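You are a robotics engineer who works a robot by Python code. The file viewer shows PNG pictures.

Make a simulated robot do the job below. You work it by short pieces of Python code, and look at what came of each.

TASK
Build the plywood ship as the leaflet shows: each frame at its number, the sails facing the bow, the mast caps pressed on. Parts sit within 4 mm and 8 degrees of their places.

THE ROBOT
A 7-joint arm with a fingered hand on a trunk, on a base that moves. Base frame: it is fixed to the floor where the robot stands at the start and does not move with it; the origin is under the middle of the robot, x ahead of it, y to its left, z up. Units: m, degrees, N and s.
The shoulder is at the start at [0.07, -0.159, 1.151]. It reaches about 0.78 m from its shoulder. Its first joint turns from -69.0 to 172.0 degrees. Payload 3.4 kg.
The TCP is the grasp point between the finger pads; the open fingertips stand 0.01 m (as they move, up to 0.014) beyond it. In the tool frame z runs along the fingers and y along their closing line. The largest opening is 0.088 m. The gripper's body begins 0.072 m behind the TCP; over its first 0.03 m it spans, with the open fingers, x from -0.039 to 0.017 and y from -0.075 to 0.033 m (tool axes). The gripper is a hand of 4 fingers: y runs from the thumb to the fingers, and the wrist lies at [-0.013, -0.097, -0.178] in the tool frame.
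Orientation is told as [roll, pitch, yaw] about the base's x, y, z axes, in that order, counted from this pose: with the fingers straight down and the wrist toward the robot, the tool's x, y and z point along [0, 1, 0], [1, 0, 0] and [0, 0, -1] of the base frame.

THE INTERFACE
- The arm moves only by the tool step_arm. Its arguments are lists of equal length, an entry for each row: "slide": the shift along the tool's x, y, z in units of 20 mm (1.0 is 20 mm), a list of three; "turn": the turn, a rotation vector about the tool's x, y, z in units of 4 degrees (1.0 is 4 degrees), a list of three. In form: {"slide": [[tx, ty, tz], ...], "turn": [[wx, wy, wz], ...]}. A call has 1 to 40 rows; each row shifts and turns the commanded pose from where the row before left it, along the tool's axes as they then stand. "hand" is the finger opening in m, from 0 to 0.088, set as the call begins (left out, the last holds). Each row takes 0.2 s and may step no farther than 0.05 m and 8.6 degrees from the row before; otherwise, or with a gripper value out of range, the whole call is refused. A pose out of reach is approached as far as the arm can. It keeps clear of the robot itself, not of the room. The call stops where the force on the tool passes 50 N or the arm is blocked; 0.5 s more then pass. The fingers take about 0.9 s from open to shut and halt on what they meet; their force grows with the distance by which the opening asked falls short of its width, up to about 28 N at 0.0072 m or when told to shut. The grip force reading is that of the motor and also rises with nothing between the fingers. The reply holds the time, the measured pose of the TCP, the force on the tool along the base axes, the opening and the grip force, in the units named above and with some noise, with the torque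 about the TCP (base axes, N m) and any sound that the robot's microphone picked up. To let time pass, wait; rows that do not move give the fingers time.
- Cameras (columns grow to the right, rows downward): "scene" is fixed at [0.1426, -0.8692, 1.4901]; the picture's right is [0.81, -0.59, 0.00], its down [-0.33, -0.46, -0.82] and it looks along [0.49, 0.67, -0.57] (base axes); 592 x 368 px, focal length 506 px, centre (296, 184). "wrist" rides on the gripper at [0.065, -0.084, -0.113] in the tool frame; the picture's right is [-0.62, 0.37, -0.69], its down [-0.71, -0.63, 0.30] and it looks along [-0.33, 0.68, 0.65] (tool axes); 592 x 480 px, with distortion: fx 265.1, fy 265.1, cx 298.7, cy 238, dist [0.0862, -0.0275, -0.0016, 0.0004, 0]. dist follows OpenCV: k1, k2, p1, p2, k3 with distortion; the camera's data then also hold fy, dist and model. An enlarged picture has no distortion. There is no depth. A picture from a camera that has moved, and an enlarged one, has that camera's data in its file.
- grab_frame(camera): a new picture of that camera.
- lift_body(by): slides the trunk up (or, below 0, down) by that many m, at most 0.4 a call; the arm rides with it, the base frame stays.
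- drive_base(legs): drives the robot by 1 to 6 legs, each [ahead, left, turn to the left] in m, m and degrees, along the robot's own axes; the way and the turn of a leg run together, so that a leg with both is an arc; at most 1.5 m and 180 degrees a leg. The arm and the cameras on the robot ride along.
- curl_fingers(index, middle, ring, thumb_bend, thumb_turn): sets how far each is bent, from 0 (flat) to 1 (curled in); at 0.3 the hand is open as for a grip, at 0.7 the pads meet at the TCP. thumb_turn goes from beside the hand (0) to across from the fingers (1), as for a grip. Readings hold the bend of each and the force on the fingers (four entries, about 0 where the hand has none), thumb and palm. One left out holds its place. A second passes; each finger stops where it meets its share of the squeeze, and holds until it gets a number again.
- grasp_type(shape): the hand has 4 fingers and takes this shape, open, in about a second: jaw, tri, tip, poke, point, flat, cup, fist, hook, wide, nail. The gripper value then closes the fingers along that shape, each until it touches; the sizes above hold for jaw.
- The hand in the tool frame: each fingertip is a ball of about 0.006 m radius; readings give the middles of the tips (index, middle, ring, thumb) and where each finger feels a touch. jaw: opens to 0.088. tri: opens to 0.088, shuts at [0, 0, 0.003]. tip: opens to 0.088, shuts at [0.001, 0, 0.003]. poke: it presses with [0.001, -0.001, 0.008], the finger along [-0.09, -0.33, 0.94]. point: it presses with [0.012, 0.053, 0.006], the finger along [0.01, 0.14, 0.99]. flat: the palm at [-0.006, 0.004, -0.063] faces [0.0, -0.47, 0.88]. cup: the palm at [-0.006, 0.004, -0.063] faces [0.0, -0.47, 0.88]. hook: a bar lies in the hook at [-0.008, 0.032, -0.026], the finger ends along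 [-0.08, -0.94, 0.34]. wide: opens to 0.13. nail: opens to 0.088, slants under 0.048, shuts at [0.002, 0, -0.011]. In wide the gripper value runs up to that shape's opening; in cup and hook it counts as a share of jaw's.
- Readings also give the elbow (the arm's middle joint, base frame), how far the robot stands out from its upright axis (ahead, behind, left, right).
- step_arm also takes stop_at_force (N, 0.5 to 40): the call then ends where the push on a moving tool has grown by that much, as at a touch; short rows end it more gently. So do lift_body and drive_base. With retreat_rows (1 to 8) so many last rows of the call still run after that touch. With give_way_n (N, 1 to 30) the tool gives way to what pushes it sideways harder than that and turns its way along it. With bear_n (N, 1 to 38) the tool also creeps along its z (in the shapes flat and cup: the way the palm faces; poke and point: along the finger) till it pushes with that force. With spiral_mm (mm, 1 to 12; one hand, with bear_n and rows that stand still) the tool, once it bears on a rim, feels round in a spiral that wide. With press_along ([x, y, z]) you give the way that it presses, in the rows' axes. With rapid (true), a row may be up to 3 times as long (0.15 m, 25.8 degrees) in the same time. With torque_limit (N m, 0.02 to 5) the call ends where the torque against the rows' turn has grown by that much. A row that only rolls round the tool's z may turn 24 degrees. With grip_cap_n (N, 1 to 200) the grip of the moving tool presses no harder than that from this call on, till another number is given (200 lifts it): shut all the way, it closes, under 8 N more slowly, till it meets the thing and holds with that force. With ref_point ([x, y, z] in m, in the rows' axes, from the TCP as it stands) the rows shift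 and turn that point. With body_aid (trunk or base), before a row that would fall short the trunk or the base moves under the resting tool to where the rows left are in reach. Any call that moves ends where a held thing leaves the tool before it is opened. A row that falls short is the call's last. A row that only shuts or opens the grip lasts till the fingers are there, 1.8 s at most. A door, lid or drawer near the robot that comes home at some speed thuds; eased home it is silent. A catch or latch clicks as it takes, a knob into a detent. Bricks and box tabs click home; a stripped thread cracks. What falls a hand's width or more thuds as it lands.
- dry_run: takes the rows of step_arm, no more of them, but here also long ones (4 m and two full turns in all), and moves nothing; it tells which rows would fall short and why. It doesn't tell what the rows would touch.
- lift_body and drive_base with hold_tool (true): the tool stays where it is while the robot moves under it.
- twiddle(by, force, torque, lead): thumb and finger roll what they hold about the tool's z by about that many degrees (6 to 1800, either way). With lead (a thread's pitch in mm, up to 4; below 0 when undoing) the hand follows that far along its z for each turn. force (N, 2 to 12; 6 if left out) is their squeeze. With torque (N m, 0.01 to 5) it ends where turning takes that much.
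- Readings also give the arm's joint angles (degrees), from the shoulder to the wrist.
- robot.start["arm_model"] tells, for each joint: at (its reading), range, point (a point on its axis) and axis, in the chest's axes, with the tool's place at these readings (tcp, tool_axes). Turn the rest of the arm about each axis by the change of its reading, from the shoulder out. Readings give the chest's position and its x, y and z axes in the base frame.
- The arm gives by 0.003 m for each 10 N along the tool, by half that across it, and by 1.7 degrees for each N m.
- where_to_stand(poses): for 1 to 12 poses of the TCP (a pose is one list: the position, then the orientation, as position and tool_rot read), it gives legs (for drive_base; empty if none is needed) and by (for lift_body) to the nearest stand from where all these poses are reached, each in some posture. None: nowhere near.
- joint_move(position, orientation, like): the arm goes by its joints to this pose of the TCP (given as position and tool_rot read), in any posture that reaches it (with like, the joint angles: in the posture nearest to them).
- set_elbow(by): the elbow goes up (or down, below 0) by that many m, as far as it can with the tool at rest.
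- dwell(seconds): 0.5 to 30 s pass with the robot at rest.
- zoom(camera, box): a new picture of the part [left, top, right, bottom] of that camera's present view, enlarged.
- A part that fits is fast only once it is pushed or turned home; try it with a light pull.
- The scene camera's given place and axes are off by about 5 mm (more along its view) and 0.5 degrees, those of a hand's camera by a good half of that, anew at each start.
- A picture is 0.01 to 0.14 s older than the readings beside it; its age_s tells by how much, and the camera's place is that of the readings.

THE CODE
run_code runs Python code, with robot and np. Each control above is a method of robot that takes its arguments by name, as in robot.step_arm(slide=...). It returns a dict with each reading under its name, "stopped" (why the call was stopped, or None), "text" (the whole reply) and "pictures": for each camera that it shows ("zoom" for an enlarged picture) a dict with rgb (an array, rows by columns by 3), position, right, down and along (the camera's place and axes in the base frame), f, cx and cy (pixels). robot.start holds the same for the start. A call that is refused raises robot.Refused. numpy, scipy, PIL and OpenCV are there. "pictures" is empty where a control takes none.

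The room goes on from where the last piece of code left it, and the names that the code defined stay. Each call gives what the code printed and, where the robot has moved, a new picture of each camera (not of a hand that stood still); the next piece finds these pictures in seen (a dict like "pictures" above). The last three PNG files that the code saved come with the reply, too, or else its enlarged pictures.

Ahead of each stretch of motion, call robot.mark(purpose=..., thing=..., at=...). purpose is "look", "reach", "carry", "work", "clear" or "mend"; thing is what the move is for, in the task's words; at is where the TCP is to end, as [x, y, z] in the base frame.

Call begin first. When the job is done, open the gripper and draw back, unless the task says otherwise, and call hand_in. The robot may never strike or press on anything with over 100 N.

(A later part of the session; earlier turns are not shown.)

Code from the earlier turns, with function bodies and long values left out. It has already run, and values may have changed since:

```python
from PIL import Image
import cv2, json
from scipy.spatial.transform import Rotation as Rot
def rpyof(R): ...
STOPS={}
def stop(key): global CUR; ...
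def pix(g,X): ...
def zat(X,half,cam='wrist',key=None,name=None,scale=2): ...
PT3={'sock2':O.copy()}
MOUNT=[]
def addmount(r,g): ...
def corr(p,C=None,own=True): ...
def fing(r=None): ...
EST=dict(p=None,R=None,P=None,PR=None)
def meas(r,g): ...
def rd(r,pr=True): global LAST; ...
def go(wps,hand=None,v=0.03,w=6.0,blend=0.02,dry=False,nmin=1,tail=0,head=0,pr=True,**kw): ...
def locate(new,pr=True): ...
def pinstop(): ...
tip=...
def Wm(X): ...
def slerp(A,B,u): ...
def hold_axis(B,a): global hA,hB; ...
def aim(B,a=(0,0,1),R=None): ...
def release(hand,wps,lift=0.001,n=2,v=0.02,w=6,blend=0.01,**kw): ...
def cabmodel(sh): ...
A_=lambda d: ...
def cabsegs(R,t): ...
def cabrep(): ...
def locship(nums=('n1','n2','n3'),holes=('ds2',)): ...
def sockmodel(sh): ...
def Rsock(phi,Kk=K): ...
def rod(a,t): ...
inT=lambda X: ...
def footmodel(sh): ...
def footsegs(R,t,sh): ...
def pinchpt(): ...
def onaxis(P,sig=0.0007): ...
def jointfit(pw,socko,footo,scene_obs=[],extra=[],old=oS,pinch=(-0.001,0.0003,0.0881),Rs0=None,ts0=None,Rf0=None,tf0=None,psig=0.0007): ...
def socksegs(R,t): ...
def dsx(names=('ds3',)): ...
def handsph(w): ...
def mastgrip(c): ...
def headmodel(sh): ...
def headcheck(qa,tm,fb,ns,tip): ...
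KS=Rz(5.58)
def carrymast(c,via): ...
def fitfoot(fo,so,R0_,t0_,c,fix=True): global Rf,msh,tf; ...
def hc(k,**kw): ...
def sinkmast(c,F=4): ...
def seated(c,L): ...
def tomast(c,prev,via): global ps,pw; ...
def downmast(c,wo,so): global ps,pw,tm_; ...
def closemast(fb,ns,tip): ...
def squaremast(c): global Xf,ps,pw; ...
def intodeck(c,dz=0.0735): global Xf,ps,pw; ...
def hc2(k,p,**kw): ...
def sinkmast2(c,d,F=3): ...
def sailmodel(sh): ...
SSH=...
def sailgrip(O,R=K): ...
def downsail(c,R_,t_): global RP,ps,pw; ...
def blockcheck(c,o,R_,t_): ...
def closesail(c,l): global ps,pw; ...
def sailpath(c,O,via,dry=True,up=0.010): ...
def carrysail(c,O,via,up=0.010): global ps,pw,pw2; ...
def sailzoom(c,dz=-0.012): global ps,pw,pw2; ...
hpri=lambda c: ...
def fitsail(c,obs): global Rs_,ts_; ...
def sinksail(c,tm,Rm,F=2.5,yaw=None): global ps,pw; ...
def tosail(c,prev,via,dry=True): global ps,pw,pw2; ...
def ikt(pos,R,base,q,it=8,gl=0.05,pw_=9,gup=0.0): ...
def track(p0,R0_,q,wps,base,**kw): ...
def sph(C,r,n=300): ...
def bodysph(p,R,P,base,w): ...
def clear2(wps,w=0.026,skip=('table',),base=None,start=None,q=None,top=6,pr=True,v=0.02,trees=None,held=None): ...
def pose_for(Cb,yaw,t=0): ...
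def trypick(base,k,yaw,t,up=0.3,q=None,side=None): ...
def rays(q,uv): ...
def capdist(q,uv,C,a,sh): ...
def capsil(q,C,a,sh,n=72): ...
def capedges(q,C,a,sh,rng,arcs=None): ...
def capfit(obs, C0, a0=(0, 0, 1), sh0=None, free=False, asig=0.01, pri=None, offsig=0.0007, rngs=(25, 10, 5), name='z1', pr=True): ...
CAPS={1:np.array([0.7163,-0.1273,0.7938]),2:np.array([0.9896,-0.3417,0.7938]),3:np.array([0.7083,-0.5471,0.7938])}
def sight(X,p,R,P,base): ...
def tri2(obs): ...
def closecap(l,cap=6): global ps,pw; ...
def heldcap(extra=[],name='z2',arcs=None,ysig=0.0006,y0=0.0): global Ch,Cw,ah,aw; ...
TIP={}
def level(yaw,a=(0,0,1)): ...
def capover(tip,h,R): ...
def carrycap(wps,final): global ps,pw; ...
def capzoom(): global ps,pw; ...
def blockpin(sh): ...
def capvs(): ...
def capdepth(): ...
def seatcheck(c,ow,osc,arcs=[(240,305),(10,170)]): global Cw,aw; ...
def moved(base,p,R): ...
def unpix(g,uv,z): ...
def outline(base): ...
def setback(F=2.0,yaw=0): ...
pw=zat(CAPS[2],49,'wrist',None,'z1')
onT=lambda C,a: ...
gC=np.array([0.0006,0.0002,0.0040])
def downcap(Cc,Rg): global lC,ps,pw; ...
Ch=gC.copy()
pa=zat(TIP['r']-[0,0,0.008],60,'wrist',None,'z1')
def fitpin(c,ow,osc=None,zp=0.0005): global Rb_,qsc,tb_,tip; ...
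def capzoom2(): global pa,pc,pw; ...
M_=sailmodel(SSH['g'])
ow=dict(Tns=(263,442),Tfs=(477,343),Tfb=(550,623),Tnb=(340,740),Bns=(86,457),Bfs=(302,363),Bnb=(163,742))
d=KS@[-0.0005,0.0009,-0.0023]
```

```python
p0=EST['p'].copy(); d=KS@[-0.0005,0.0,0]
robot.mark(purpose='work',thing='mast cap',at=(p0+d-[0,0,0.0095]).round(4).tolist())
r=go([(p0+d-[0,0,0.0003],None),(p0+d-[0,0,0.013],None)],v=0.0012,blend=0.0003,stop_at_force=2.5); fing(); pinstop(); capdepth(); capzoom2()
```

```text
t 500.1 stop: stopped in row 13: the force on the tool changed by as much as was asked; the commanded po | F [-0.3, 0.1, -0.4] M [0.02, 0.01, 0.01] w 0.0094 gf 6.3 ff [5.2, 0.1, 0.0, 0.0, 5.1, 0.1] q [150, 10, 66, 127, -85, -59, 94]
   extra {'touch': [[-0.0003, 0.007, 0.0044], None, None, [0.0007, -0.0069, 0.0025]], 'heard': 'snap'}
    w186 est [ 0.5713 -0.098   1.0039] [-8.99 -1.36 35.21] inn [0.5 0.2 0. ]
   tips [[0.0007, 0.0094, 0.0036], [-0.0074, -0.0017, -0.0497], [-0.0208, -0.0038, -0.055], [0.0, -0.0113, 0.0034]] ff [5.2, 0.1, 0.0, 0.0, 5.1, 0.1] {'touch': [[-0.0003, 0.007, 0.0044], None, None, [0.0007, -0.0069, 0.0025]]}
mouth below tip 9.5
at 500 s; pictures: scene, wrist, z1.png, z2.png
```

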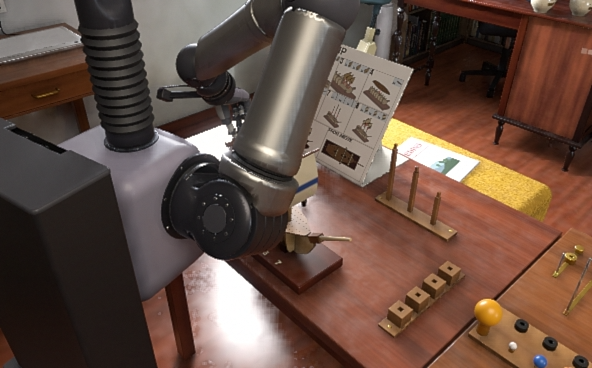

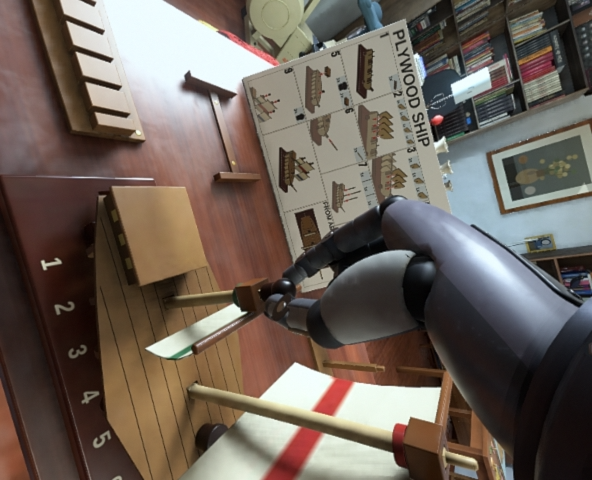

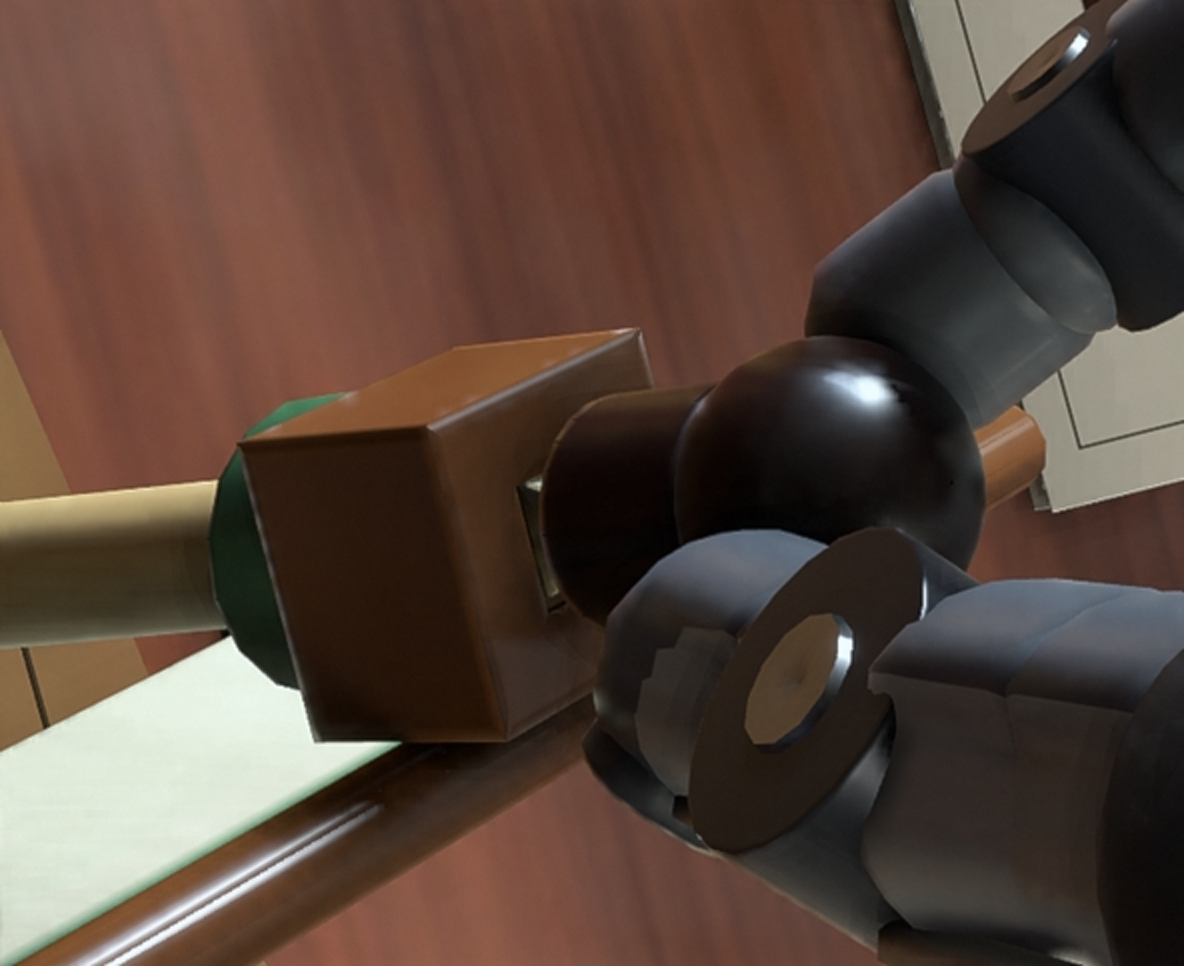

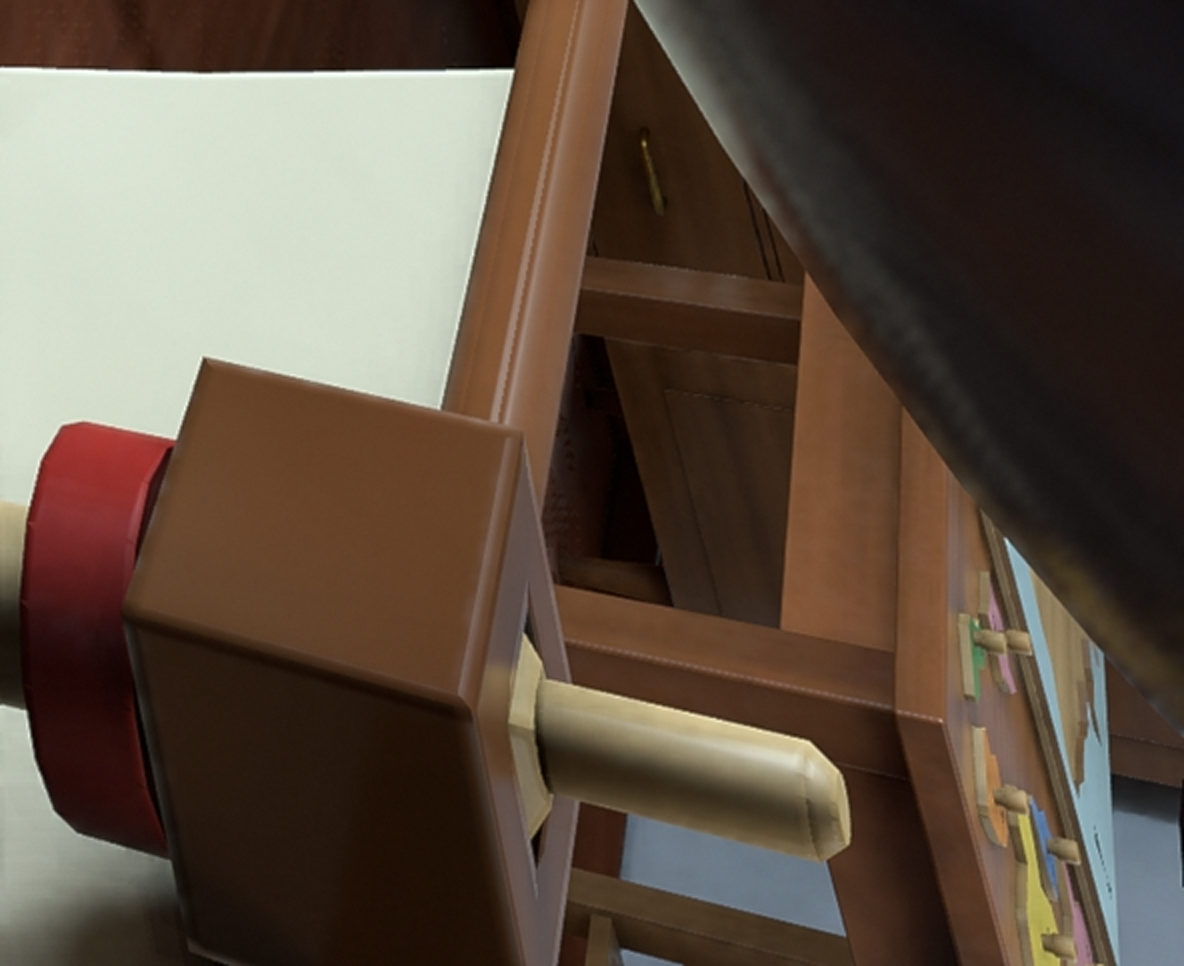

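```python
def presspull(c):
    global pw,p1_,p2_
    p0=EST['p'].copy(); r=go([(p0-[0,0,0.005],None)],v=0.001,stop_at_force=5.5); pinstop(); capdepth()
    X=Wm(Ch)-[0,0,0.014]; g=STOPS[CUR]['cam']; u=pix(g,X); box=[float(v) for v in(u[0]-49,u[1]-40,u[0]+49,u[1]+40)]
    p1_=robot.zoom(camera='wrist',box=box)['pictures']['zoom']['rgb']; z1=EST['p'][2]
    r=go([(EST['p']+[0,0,0.0038],None)],v=0.0012,stop_at_force=4.5); fing(); pinstop(); print('rose',round(1000*(EST['p'][2]-z1),1))
    p2_=robot.zoom(camera='wrist',box=box)['pictures']['zoom']['rgb']
    Image.fromarray(cv2.resize(np.hstack([p1_,p2_]),None,fx=1.4,fy=1.4,interpolation=cv2.INTER_CUBIC)).save('z1.png')
    zat(PT3['kds%d'%(1+'grb'.index(c))],49,'wrist',None,'z2')
presspull('g')
```

```text
t 502.0 stop: stopped in row 7: the force on the tool changed by as much as was asked; the commanded pos | F [0.4, -0.4, 3.7] M [-0.03, 0.03, -0.02] w 0.0094 gf 5.7 ff [5.6, 0.1, 0.0, 0.0, 5.5, 0.1] q [150, 10, 65, 127, -86, -59, 94]
   extra {'touch': [[-0.0003, 0.0069, 0.0041], None, None, [-0.0004, -0.0069, 0.0025]]}
    w187 est [ 0.5713 -0.098   1.0038] [-8.98 -1.37 35.22] inn [ 0.1 -0.   0. ]
mouth below tip 9.7
t 503.7 stop:  | F [-0.4, -0.7, 0.1] M [0.01, -0.02, 0.03] w 0.0094 gf 5.8 ff [5.2, 0.0, 0.0, 0.0, 5.0, 0.0] q [151, 10, 66, 127, -85, -59, 94]
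   extra {'touch': [[0.0002, 0.0068, 0.0044], None, None, [0.0002, -0.0065, 0.0032]]}
    w188 est [ 0.5712 -0.0981  1.0063] [-8.98 -1.35 35.22] inn [-0.6 -0.8 -2.5]
   tips [[0.0007, 0.0094, 0.0036], [-0.0074, -0.0017, -0.0497], [-0.0208, -0.0038, -0.055], [0.0, -0.0113, 0.0034]] ff [5.2, 0.0, 0.0, 0.0, 5.0, 0.0] {'touch': [[0.0002, 0.0068, 0.0044], None, None, [0.0002, -0.0065, 0.0032]]}
rose 2.6
at 504 s; pictures: scene, wrist, z1.png, z2.png
```

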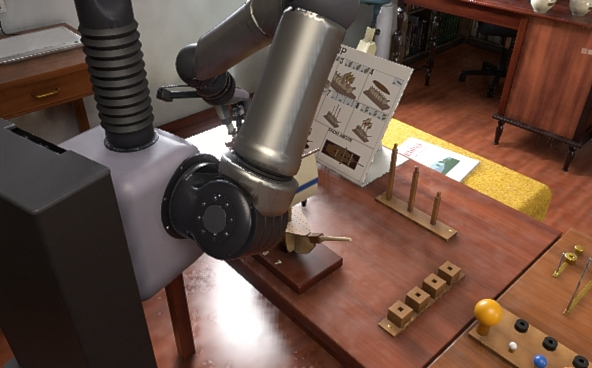

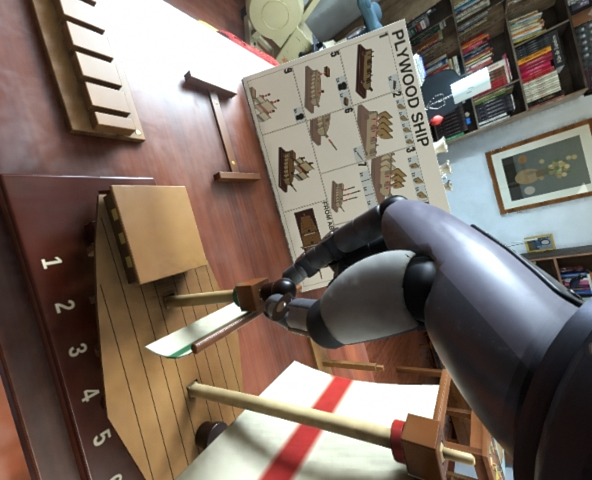

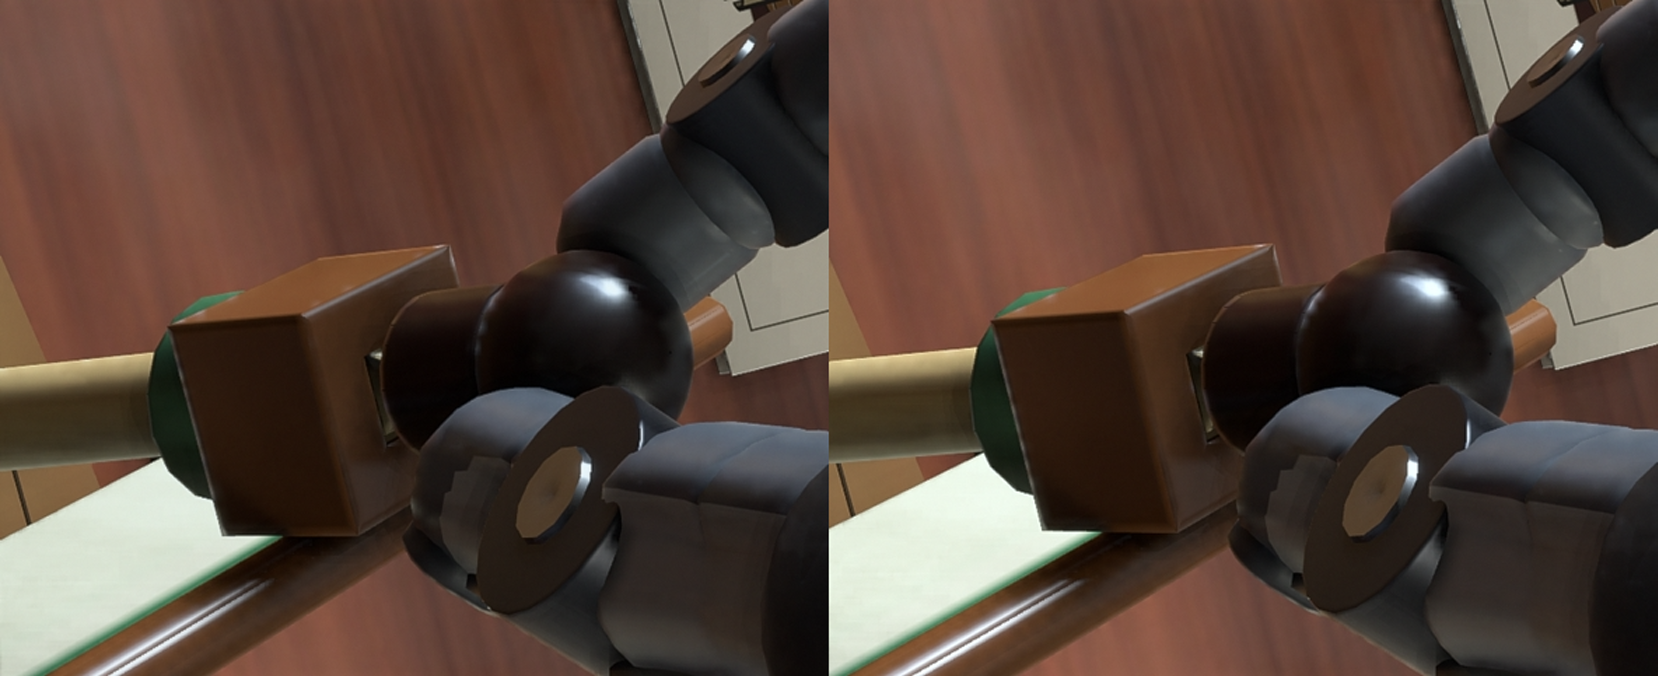

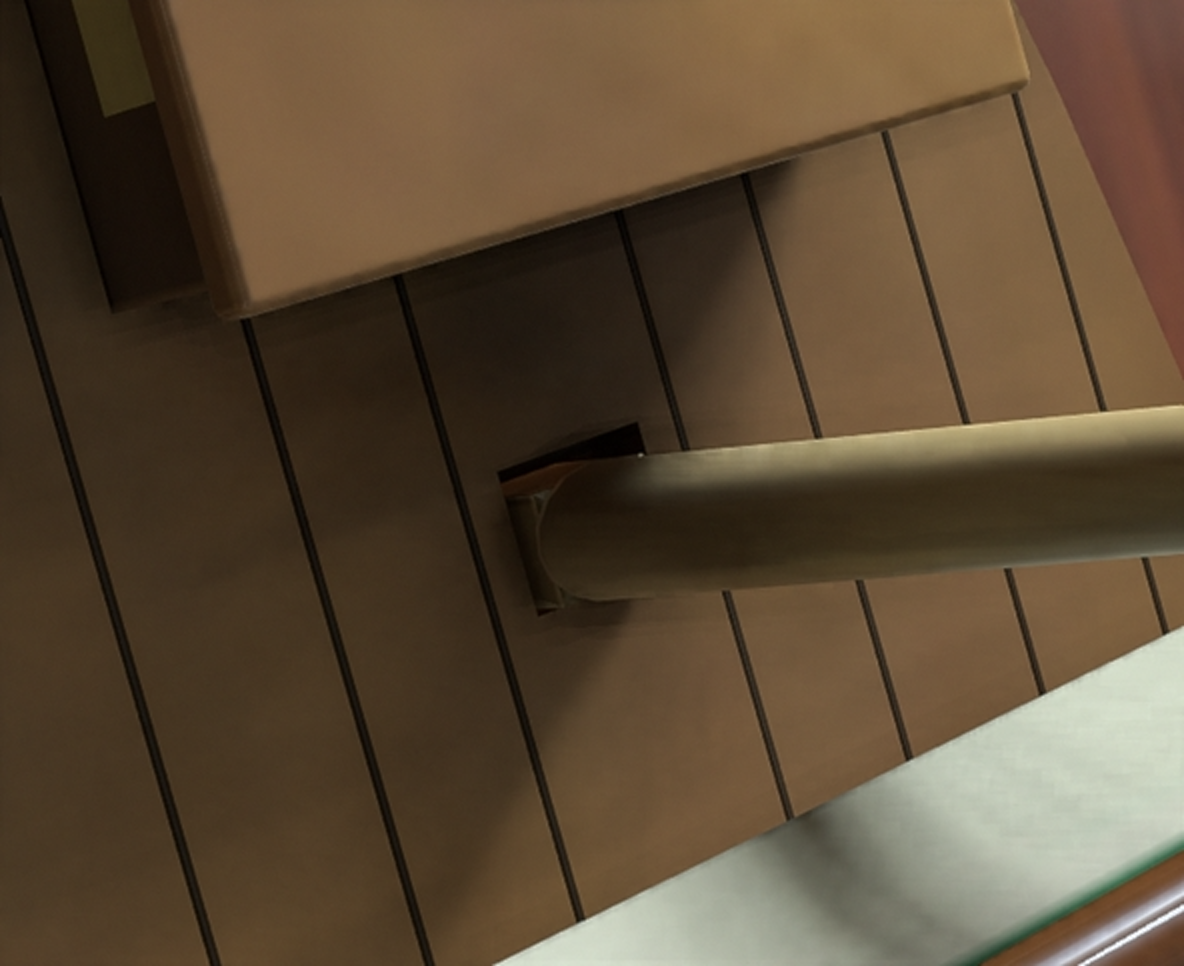

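```python
robot.mark(purpose='work',thing='mast cap',at=(EST['p']-[0,0,0.003]).round(4).tolist())
z0=EST['p'][2]
r=setback(); print(r['stopped'], 'sank',round(1000*(z0-EST['p'][2]),2)); capdepth(); fing()
zat(PT3['kds1'],49,'wrist',None,'z2'); pw=zat(Wm(Ch)-[0,0,0.014],49,'wrist',None,'z1')
```

```text
t 505.3 stop: stopped in row 5: the force on the tool changed by as much as was asked; the commanded pos | F [1.1, 1.1, 1.7] M [0.01, 0.03, 0.0] w 0.0094 gf 5.8 ff [5.3, 0.0, 0.0, 0.0, 5.3, 0.0] q [150, 10, 65, 127, -85, -59, 94]
   extra {'touch': [[0.0001, 0.0066, 0.0047], None, None, [0.0003, -0.0072, 0.0035]]}
    w189 est [ 0.5713 -0.0982  1.0035] [-8.98 -1.36 35.21] inn [ 0.5 -0.7  0. ]
stopped in row 5: the force on the tool changed by as much as was asked; the commanded pose now lies on the row's line, as far along as the tool got sank 2.86
mouth below tip 10.0
   tips [[0.0007, 0.0094, 0.0036], [-0.0074, -0.0017, -0.0497], [-0.0208, -0.0038, -0.055], [0.0, -0.0113, 0.0034]] ff [5.3, 0.0, 0.0, 0.0, 5.3, 0.0] {'touch': [[0.0001, 0.0066, 0.0047], None, None, [0.0003, -0.0072, 0.0035]]}
at 505 s; pictures: scene, wrist, z2.png, z1.png
```

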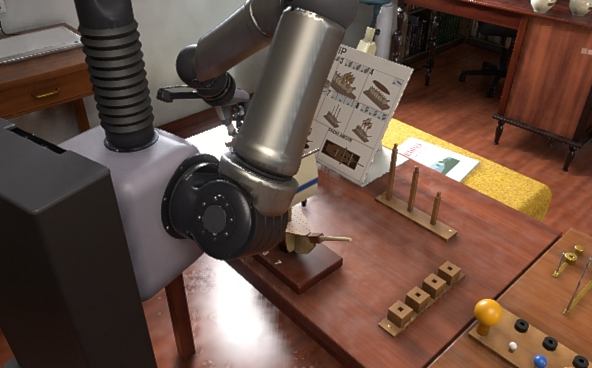

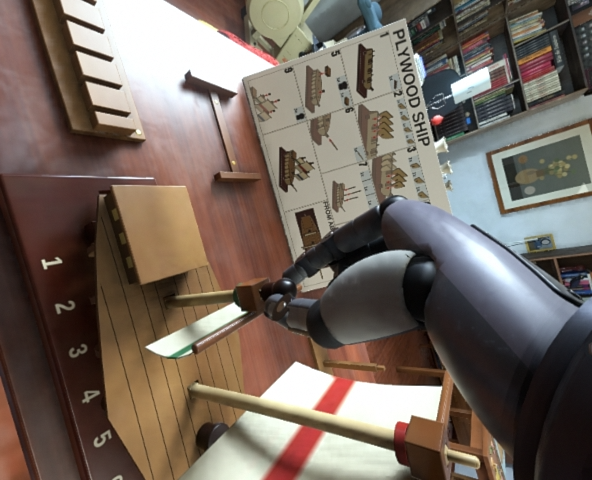

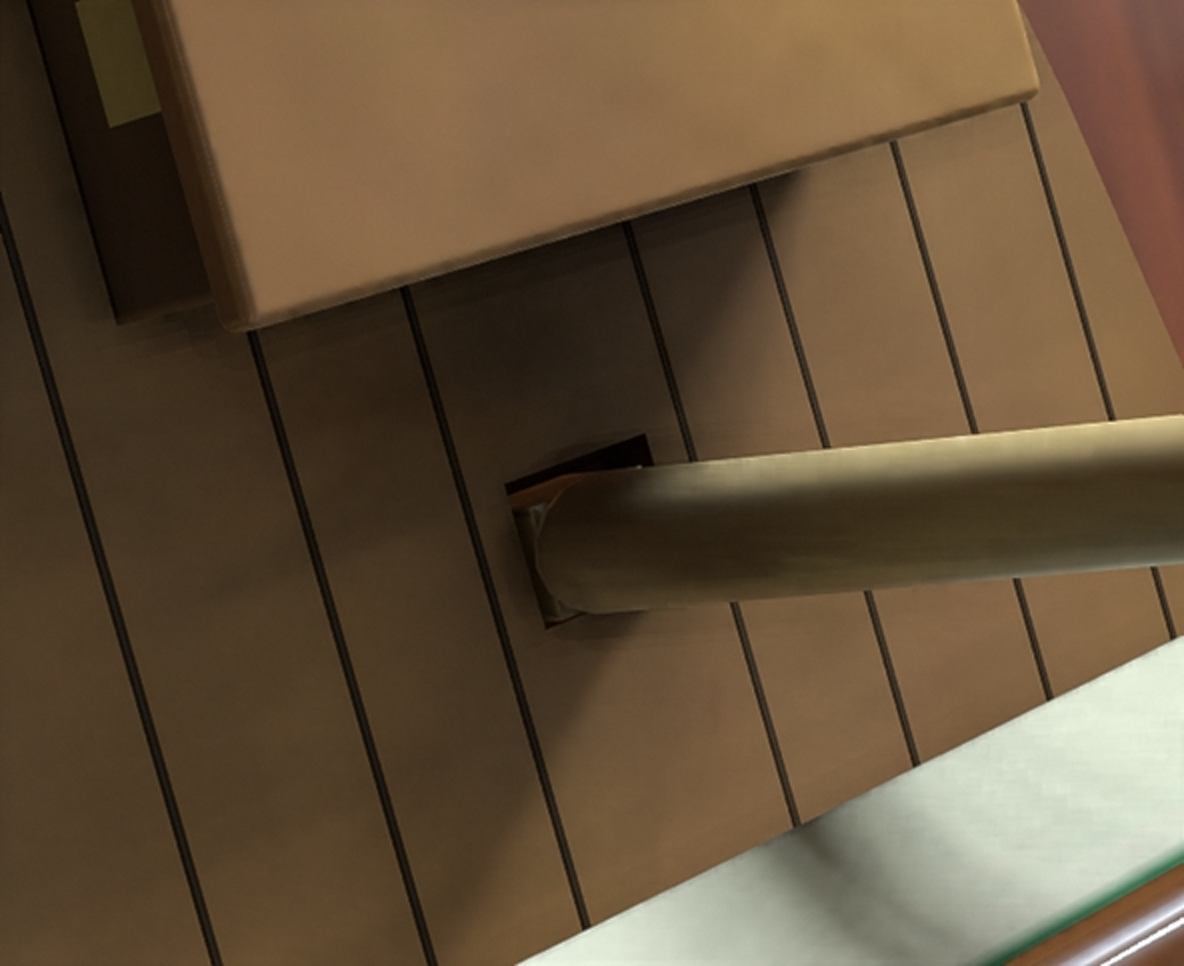

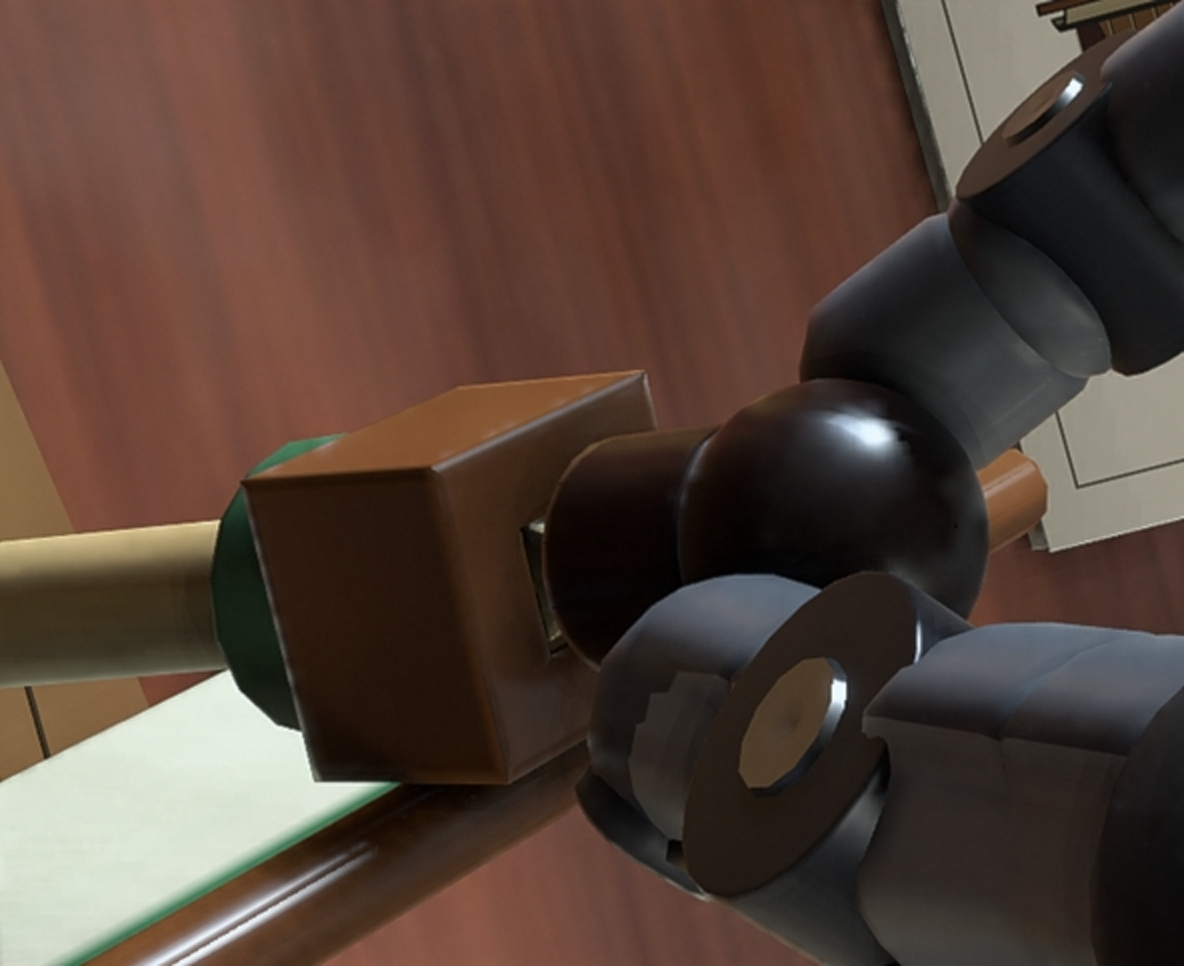

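```python
p0=EST['p'].copy(); R0=EST['R'].copy()
pg,Rg=pose_for(np.array(CAPS[1]),130,0); print(pg)
wps=[(p0+[0,0,0.035],R0),(np.array([0.66,-0.07,1.07]),R0),(pg+[0.03,0.01,0.25],slerp(R0,Rg,0.9)),(pg+[0.02,0,0.12],Rg),(pg+[0,0,0.036],Rg)]
print(clear2(wps,0.028))
print(go(wps,v=0.03,w=6.5,blend=0.02,dry=True))
```

```text
[ 0.7165 -0.127   0.7979]
err 0.0000 margin 17 q [85, 24, 83, 69, -52, -82, -110] el [0.66, -0.42, 1.06] | shipg 15 (ind 0.00), gsail 18 (ind 0.00), rsail 43 (body2 0.00), shipr 46 (body2 0.00), hull 46 (indP 0.98), bsail 64 (fore 0.98)
(array([  84.5101,   23.7611,   83.3389,   68.526 ,  -51.6358,  -81.5805, -110.033 ]), np.float64(2.9073403228460697e-13), np.float64(17.96511527131564), np.float64(0.01467785868224901), 'err 0.0000 margin 17 q [85, 24, 83, 69, -52, -82, -110] el [0.66, -0.42, 1.06] | shipg 15 (ind 0.00), gsail 18 (ind 0.00), rsail 43 (body2 0.00), shipr 46 (body2 0.00), hull 46 (indP 0.98), bsail 64 (fore 0.98)')
32 every row is in reach

None
at 505 s; pictures: scene, wrist
```

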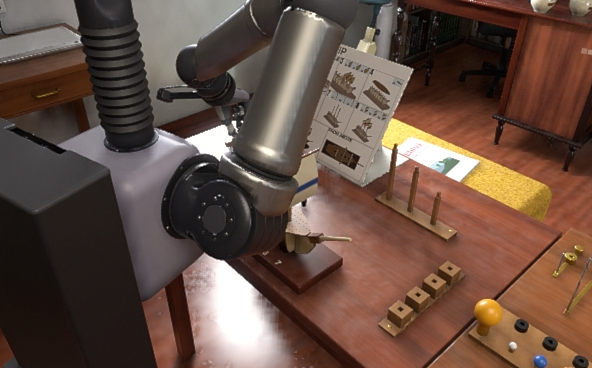

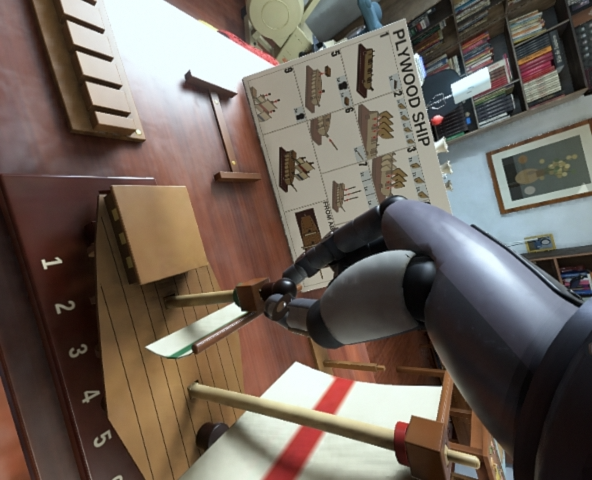

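```python
robot.mark(purpose='clear',thing='mast cap',at=(p0+[0,0,0.035]).round(4).tolist())
r=release(0.028,[(p0+[0,0,0.035],R0)],lift=0.0005,n=2,v=0.016); fing(); pinstop()
pw=zat(TIP['g'],49,'wrist',None,'z1'); zat(PT3['kds1'],49,'wrist',None,'z2')
```

```text
t 507.9 stop:  | F [0.4, -0.4, -0.6] M [-0.02, 0.02, -0.01] w 0.0281 gf 0.1 ff [0.0, 0.0, 0.1, 0.0, 0.0, 0.0] q [153, 12, 68, 124, -79, -62, 87]
    w190 est [ 0.5713 -0.0979  1.0391] [-4.4  -1.43 17.66] inn [-0.1  1.5  1.2]
   tips [[0.0007, 0.02, 0.0032], [-0.0076, -0.0027, -0.0405], [-0.0206, -0.0065, -0.0471], [0.0003, -0.0195, 0.0021]] ff [0.0, 0.0, 0.1, 0.0, 0.0, 0.0] {}
at 508 s; pictures: scene, wrist, z1.png, z2.png
```

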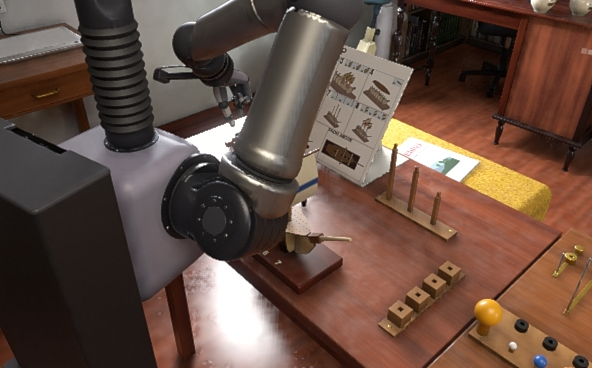

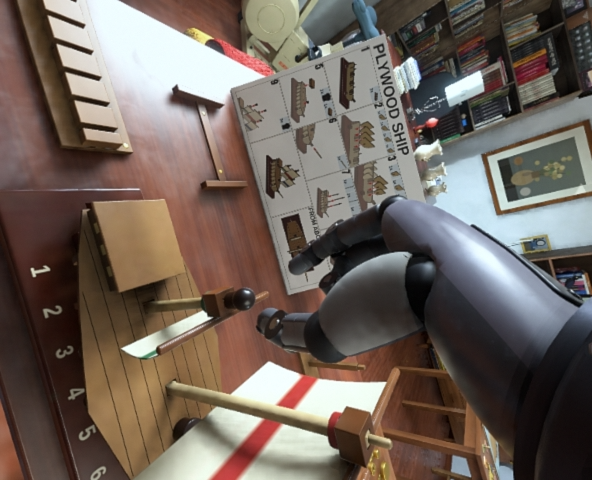

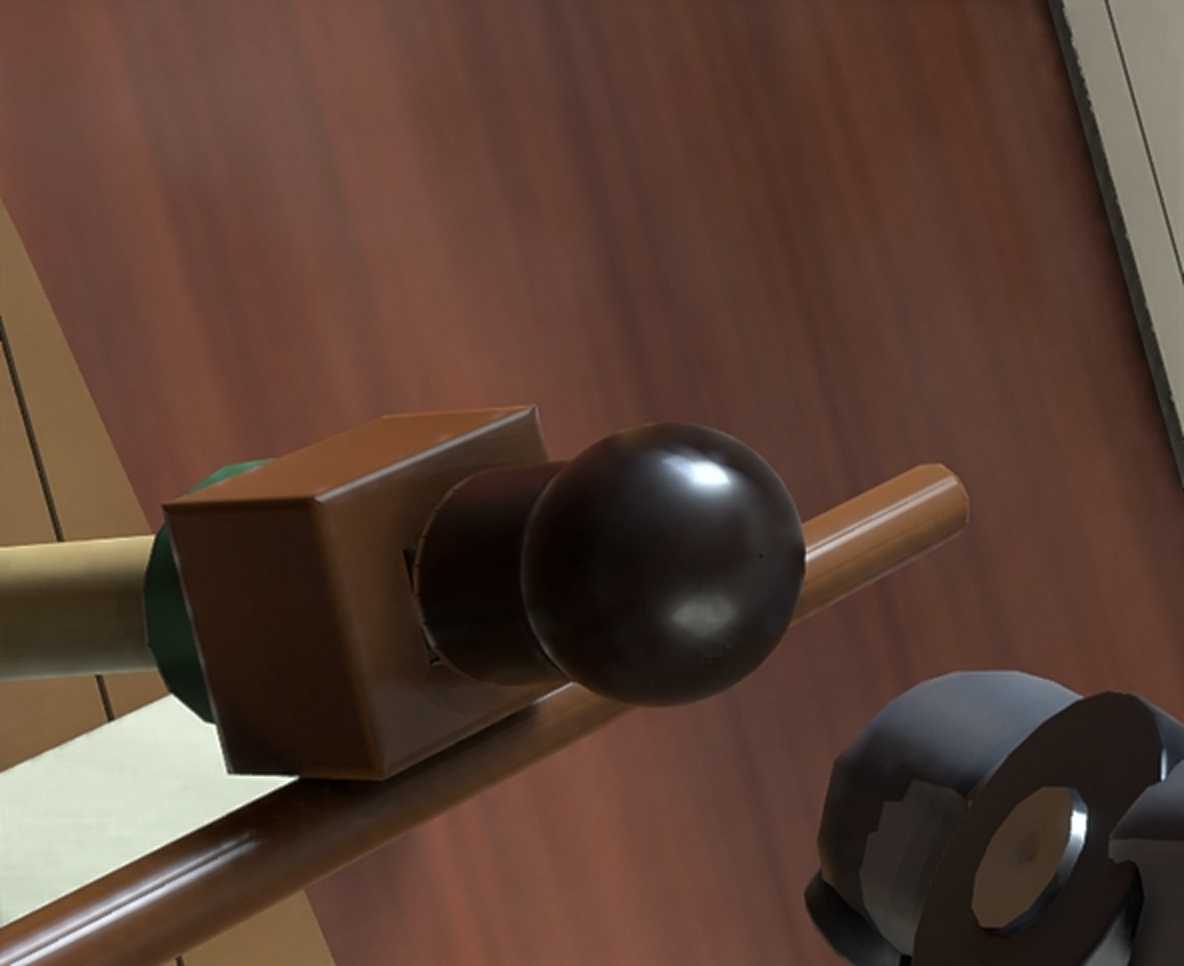

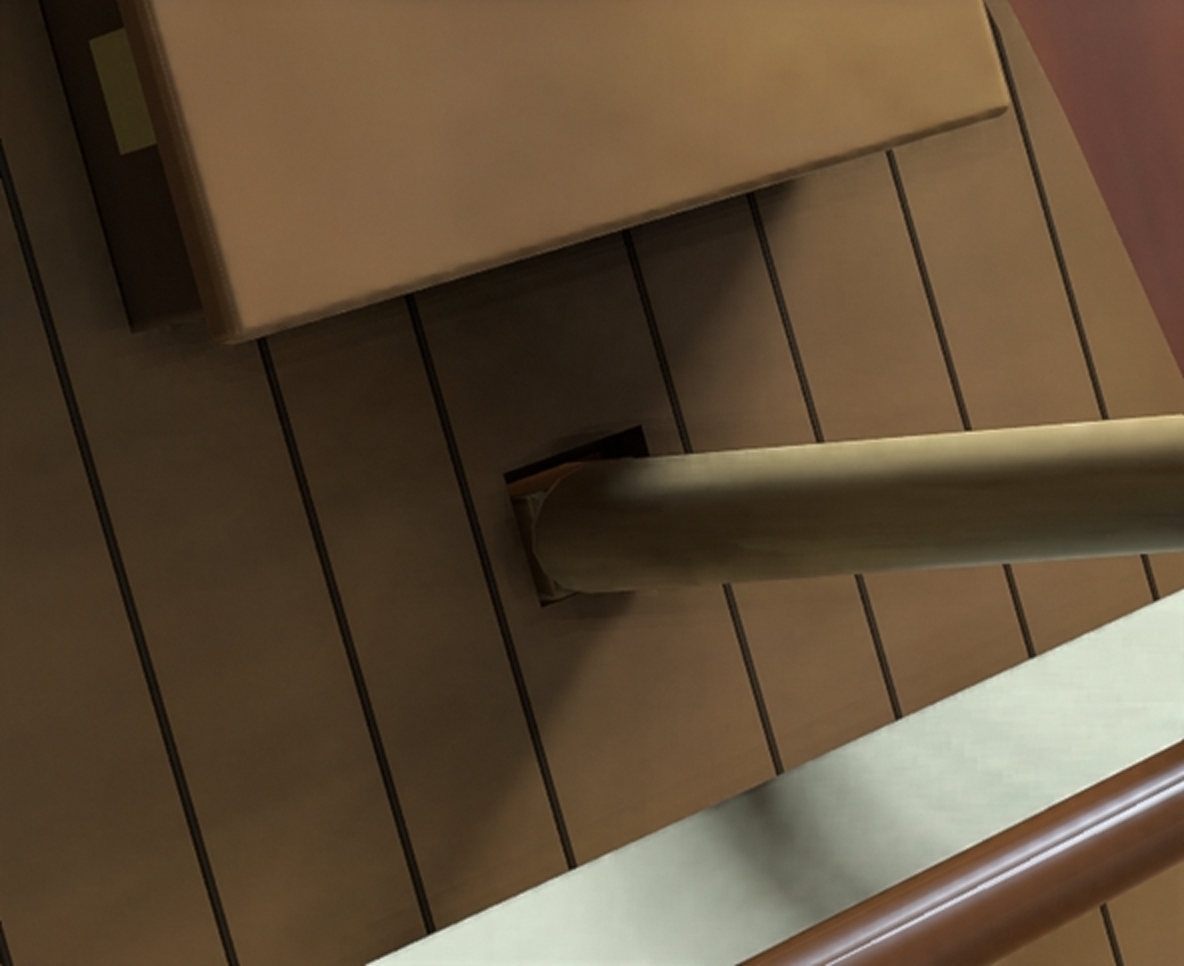

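```python
Rkeep=R0.copy()
R0=np.array([[0,1,0],[1,0,0],[0,0,-1]],float)
MOUNT.pop()
g=STOPS[CUR]['cam']; addmount(LAST,g); pm,Rm_=meas(LAST,g)
print(pm,rpyof(Rm_),rpyof(Rkeep))
EST['R']=Rot.from_matrix([Rkeep,Rm_]).mean().as_matrix(); EST['PR']=0.07**2
EST['p']=(pm+(p0+[0,0,0.035]))/2
STOPS[CUR].update(p=EST['p'].copy(),R=EST['R'].copy()); pinstop()
print(EST['p'],rpyof(EST['R']))
Ra=EST['R'].copy(); pa=EST['p'].copy()
pg,Rg=pose_for(np.array(CAPS[1]),130,0); print(pg,rpyof(Rg))
wps=[(np.array([0.66,-0.07,1.07]),Ra),(pg+[0.03,0.01,0.25],slerp(Ra,Rg,0.9)),(pg+[0.02,0,0.12],Rg),(pg+[0,0,0.036],Rg)]
clear2(wps,0.028)
go(wps,v=0.03,w=6.5,blend=0.02,dry=True)
# green cap position now
Cg,ag,_=capfit([(corr(pw),False,None)],TIP['g']+[0,0,0.0037],name='z2') if False else (None,None,None)
```

```text
[ 0.5711 -0.0969  1.0397] [-8.9963 -1.4153 35.2058] [-8.9816 -1.3595 35.2113]
[ 0.5712 -0.0975  1.0391] [-8.989  -1.3874 35.2085]
[ 0.7171 -0.1267  0.7978] [  0.   0. 130.]
err 0.0000 margin 18 q [87, 31, 80, 80, -55, -63, -73] el [0.66, -0.45, 1.07] | shipg 39 (thumb 0.00), gsail 48 (thumb 0.00), rsail 53 (ringD 0.00), shipr 55 (thumbk 0.00), hull 61 (indP 0.97), bsail 61 (cam 0.97)
26 every row is in reach
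at 508 s; pictures: scene, wrist
```

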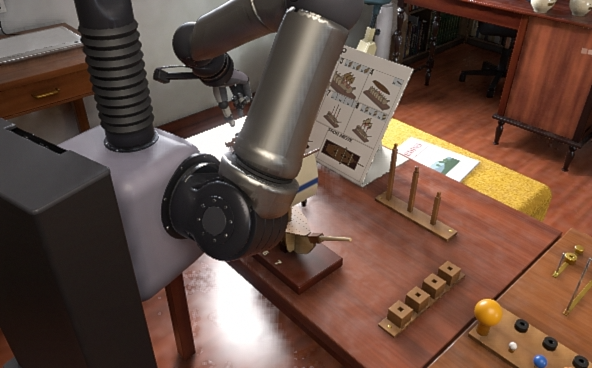

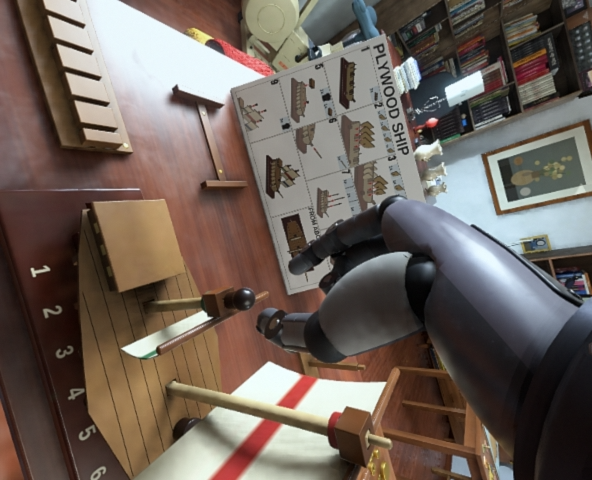

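```python
import types,dis
def gl(fn,seen_=None):
    out=set()
    def walk(co):
        for ins in dis.get_instructions(co):
            if ins.opname=='LOAD_GLOBAL': out.add(ins.argval)
        for c in co.co_consts:
            if isinstance(c,types.CodeType): walk(c)
    walk(fn.__code__); return out
def deps(names):
    done=set(); st=list(names)
    while st:
        n=st.pop()
        if n in done: continue
        done.add(n); o=globals().get(n)
        if isinstance(o,types.FunctionType) and o.__globals__ is globals(): st+=list(gl(o))
    return sorted(n for n in done if n in globals() and not isinstance(globals()[n],(types.FunctionType,types.ModuleType)))
DEP=deps(['go','clear2','capfit','fitpin','heldcap','downcap','closecap','carrycap','presspull','setback','release','level','capover','pose_for','locate','capvs','ks','zat'])
print(DEP)
assert not set(DEP)&{'p0','pg','Rg','wps','r','z0','g','f','pm','Rm_','Ra','pa','Rkeep','Cg','ag'}
robot.mark(purpose='reach',thing='mast cap',at=pg.round(4).tolist())
r=go(wps,hand=0.028,v=0.03,w=6.5,blend=0.02); fing(); pinstop(); print(LAST['elbow'])
pw=zat(CAPS[1],49,'wrist',None,'z1')
Cc,_,_=capfit([(corr(pw),False,None)],CAPS[1],pri=onT,name='z2'); print(Cc,(Cc-CAPS[1])*1000)
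```

```text
['ARC', 'AX', 'CAL', 'CSH', 'CUR', 'Ch', 'Cw', 'EST', 'K', 'KS', 'LAST', 'LOG', 'MOUNT', 'NS', 'OBST', 'PICS', 'PINO', 'PT', 'PT3', 'QH', 'QM', 'QR', 'R0', 'Rb_', 'Rot', 'SHIPTOP', 'SSH', 'STAND', 'STOPS', 'TA', 'TC', 'TIP', 'ah', 'aw', 'cKDTree', 'gC', 'lC', 'p1_', 'p2_', 'ps', 'pw', 'q0', 'qsc', 'robot', 'tb_', 'tip']
t 513.6 stop:  | F [0.4, 0.0, 0.4] M [0.0, -0.01, -0.03] w 0.0282 gf 0.1 ff [0.0, 0.0, 0.0, 0.0, 0.1, 0.0] q [88, 31, 78, 81, -53, -62, -73]
    w191 est [ 0.7173 -0.1273  0.833 ] [  0.12   0.01 129.89] inn [ 0.4 -1.2 -1.3]
   tips [[0.0007, 0.02, 0.0032], [-0.0076, -0.0027, -0.0405], [-0.0206, -0.0065, -0.0471], [0.0003, -0.0195, 0.0021]] ff [0.0, 0.0, 0.0, 0.0, 0.1, 0.0] {}
[0.6609, -0.4532, 1.076]
ball [ 715.45 -126.89  793.8 ] sd [0.05 0.45 0.64] axis(n,s)deg [0. 0.] sd [0. 0.] off [0. 0. 0.]  rms 0.23
[ 0.7155 -0.1269  0.7938] [-0.8497  0.4076 -0.0041]
at 514 s; pictures: scene, wrist, z1.png, z2.png
```

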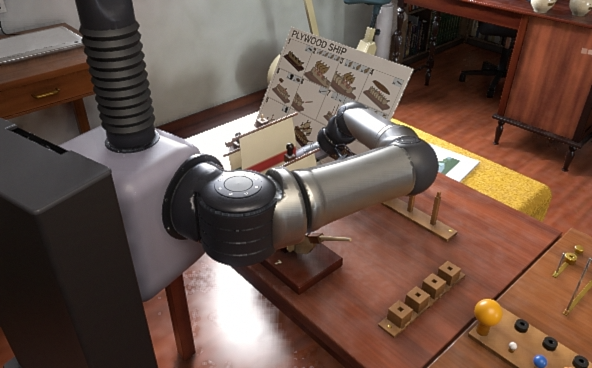

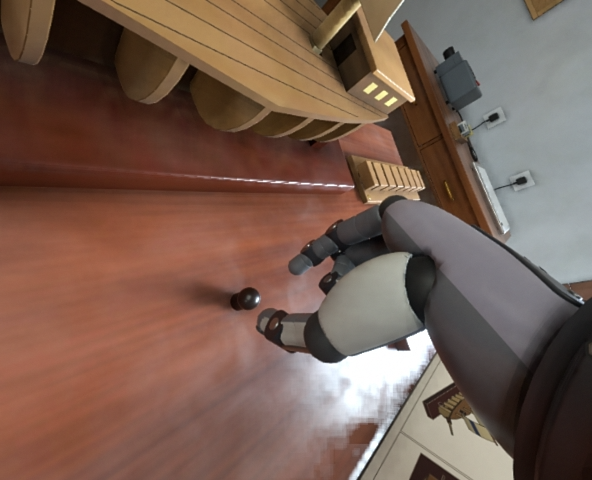

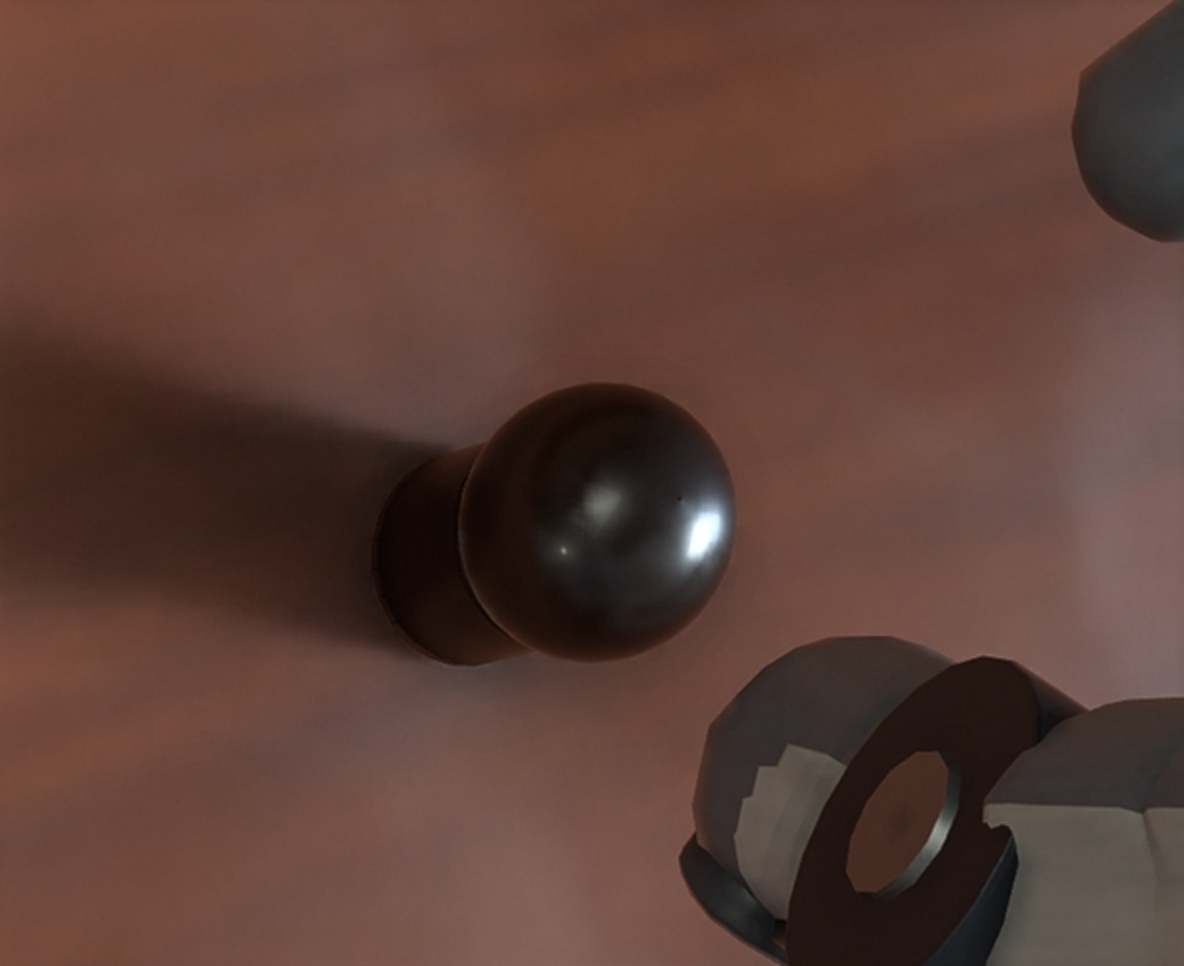

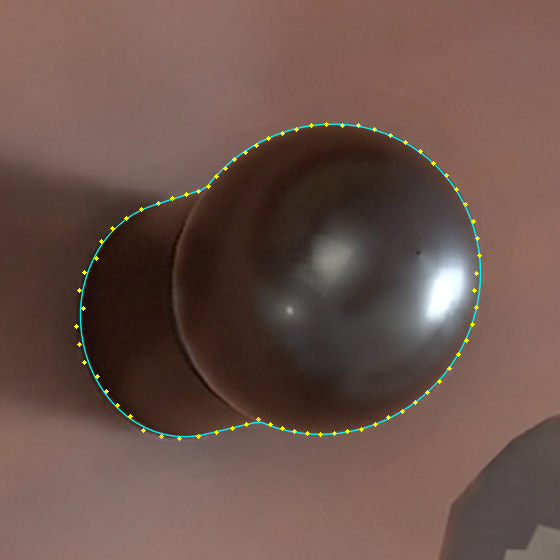

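```python
robot.mark(purpose='reach',thing='mast cap',at=(Cc-Rg@gC).round(4).tolist())
downcap(Cc,Rg)
```

```text
t 515.2 stop:  | F [0.1, -0.1, -0.5] M [0.0, 0.01, -0.01] w 0.0282 gf 0.0 ff [0.0, 0.0, 0.1, 0.0, 0.0, 0.0] q [85, 30, 76, 79, -54, -60, -76]
    w192 est [ 0.7159 -0.1268  0.7994] [  0.1   -0.05 129.97] inn [-0.4 -0.2  1.9]
   tips [[0.0007, 0.02, 0.0032], [-0.0076, -0.0027, -0.0405], [-0.0206, -0.0065, -0.0471], [0.0003, -0.0195, 0.0021]] ff [0.0, 0.0, 0.1, 0.0, 0.0, 0.0] {}
ball [ 715.34 -128.25  793.11] sd [0.05 0.43 0.49] axis(n,s)deg [0. 0.] sd [0. 0.] off [-0. -0. -0.]  rms 0.26
ball in tool [ 1.36 -0.8   6.3 ]
at 515 s; pictures: scene, wrist, z1.png, z2.png
```

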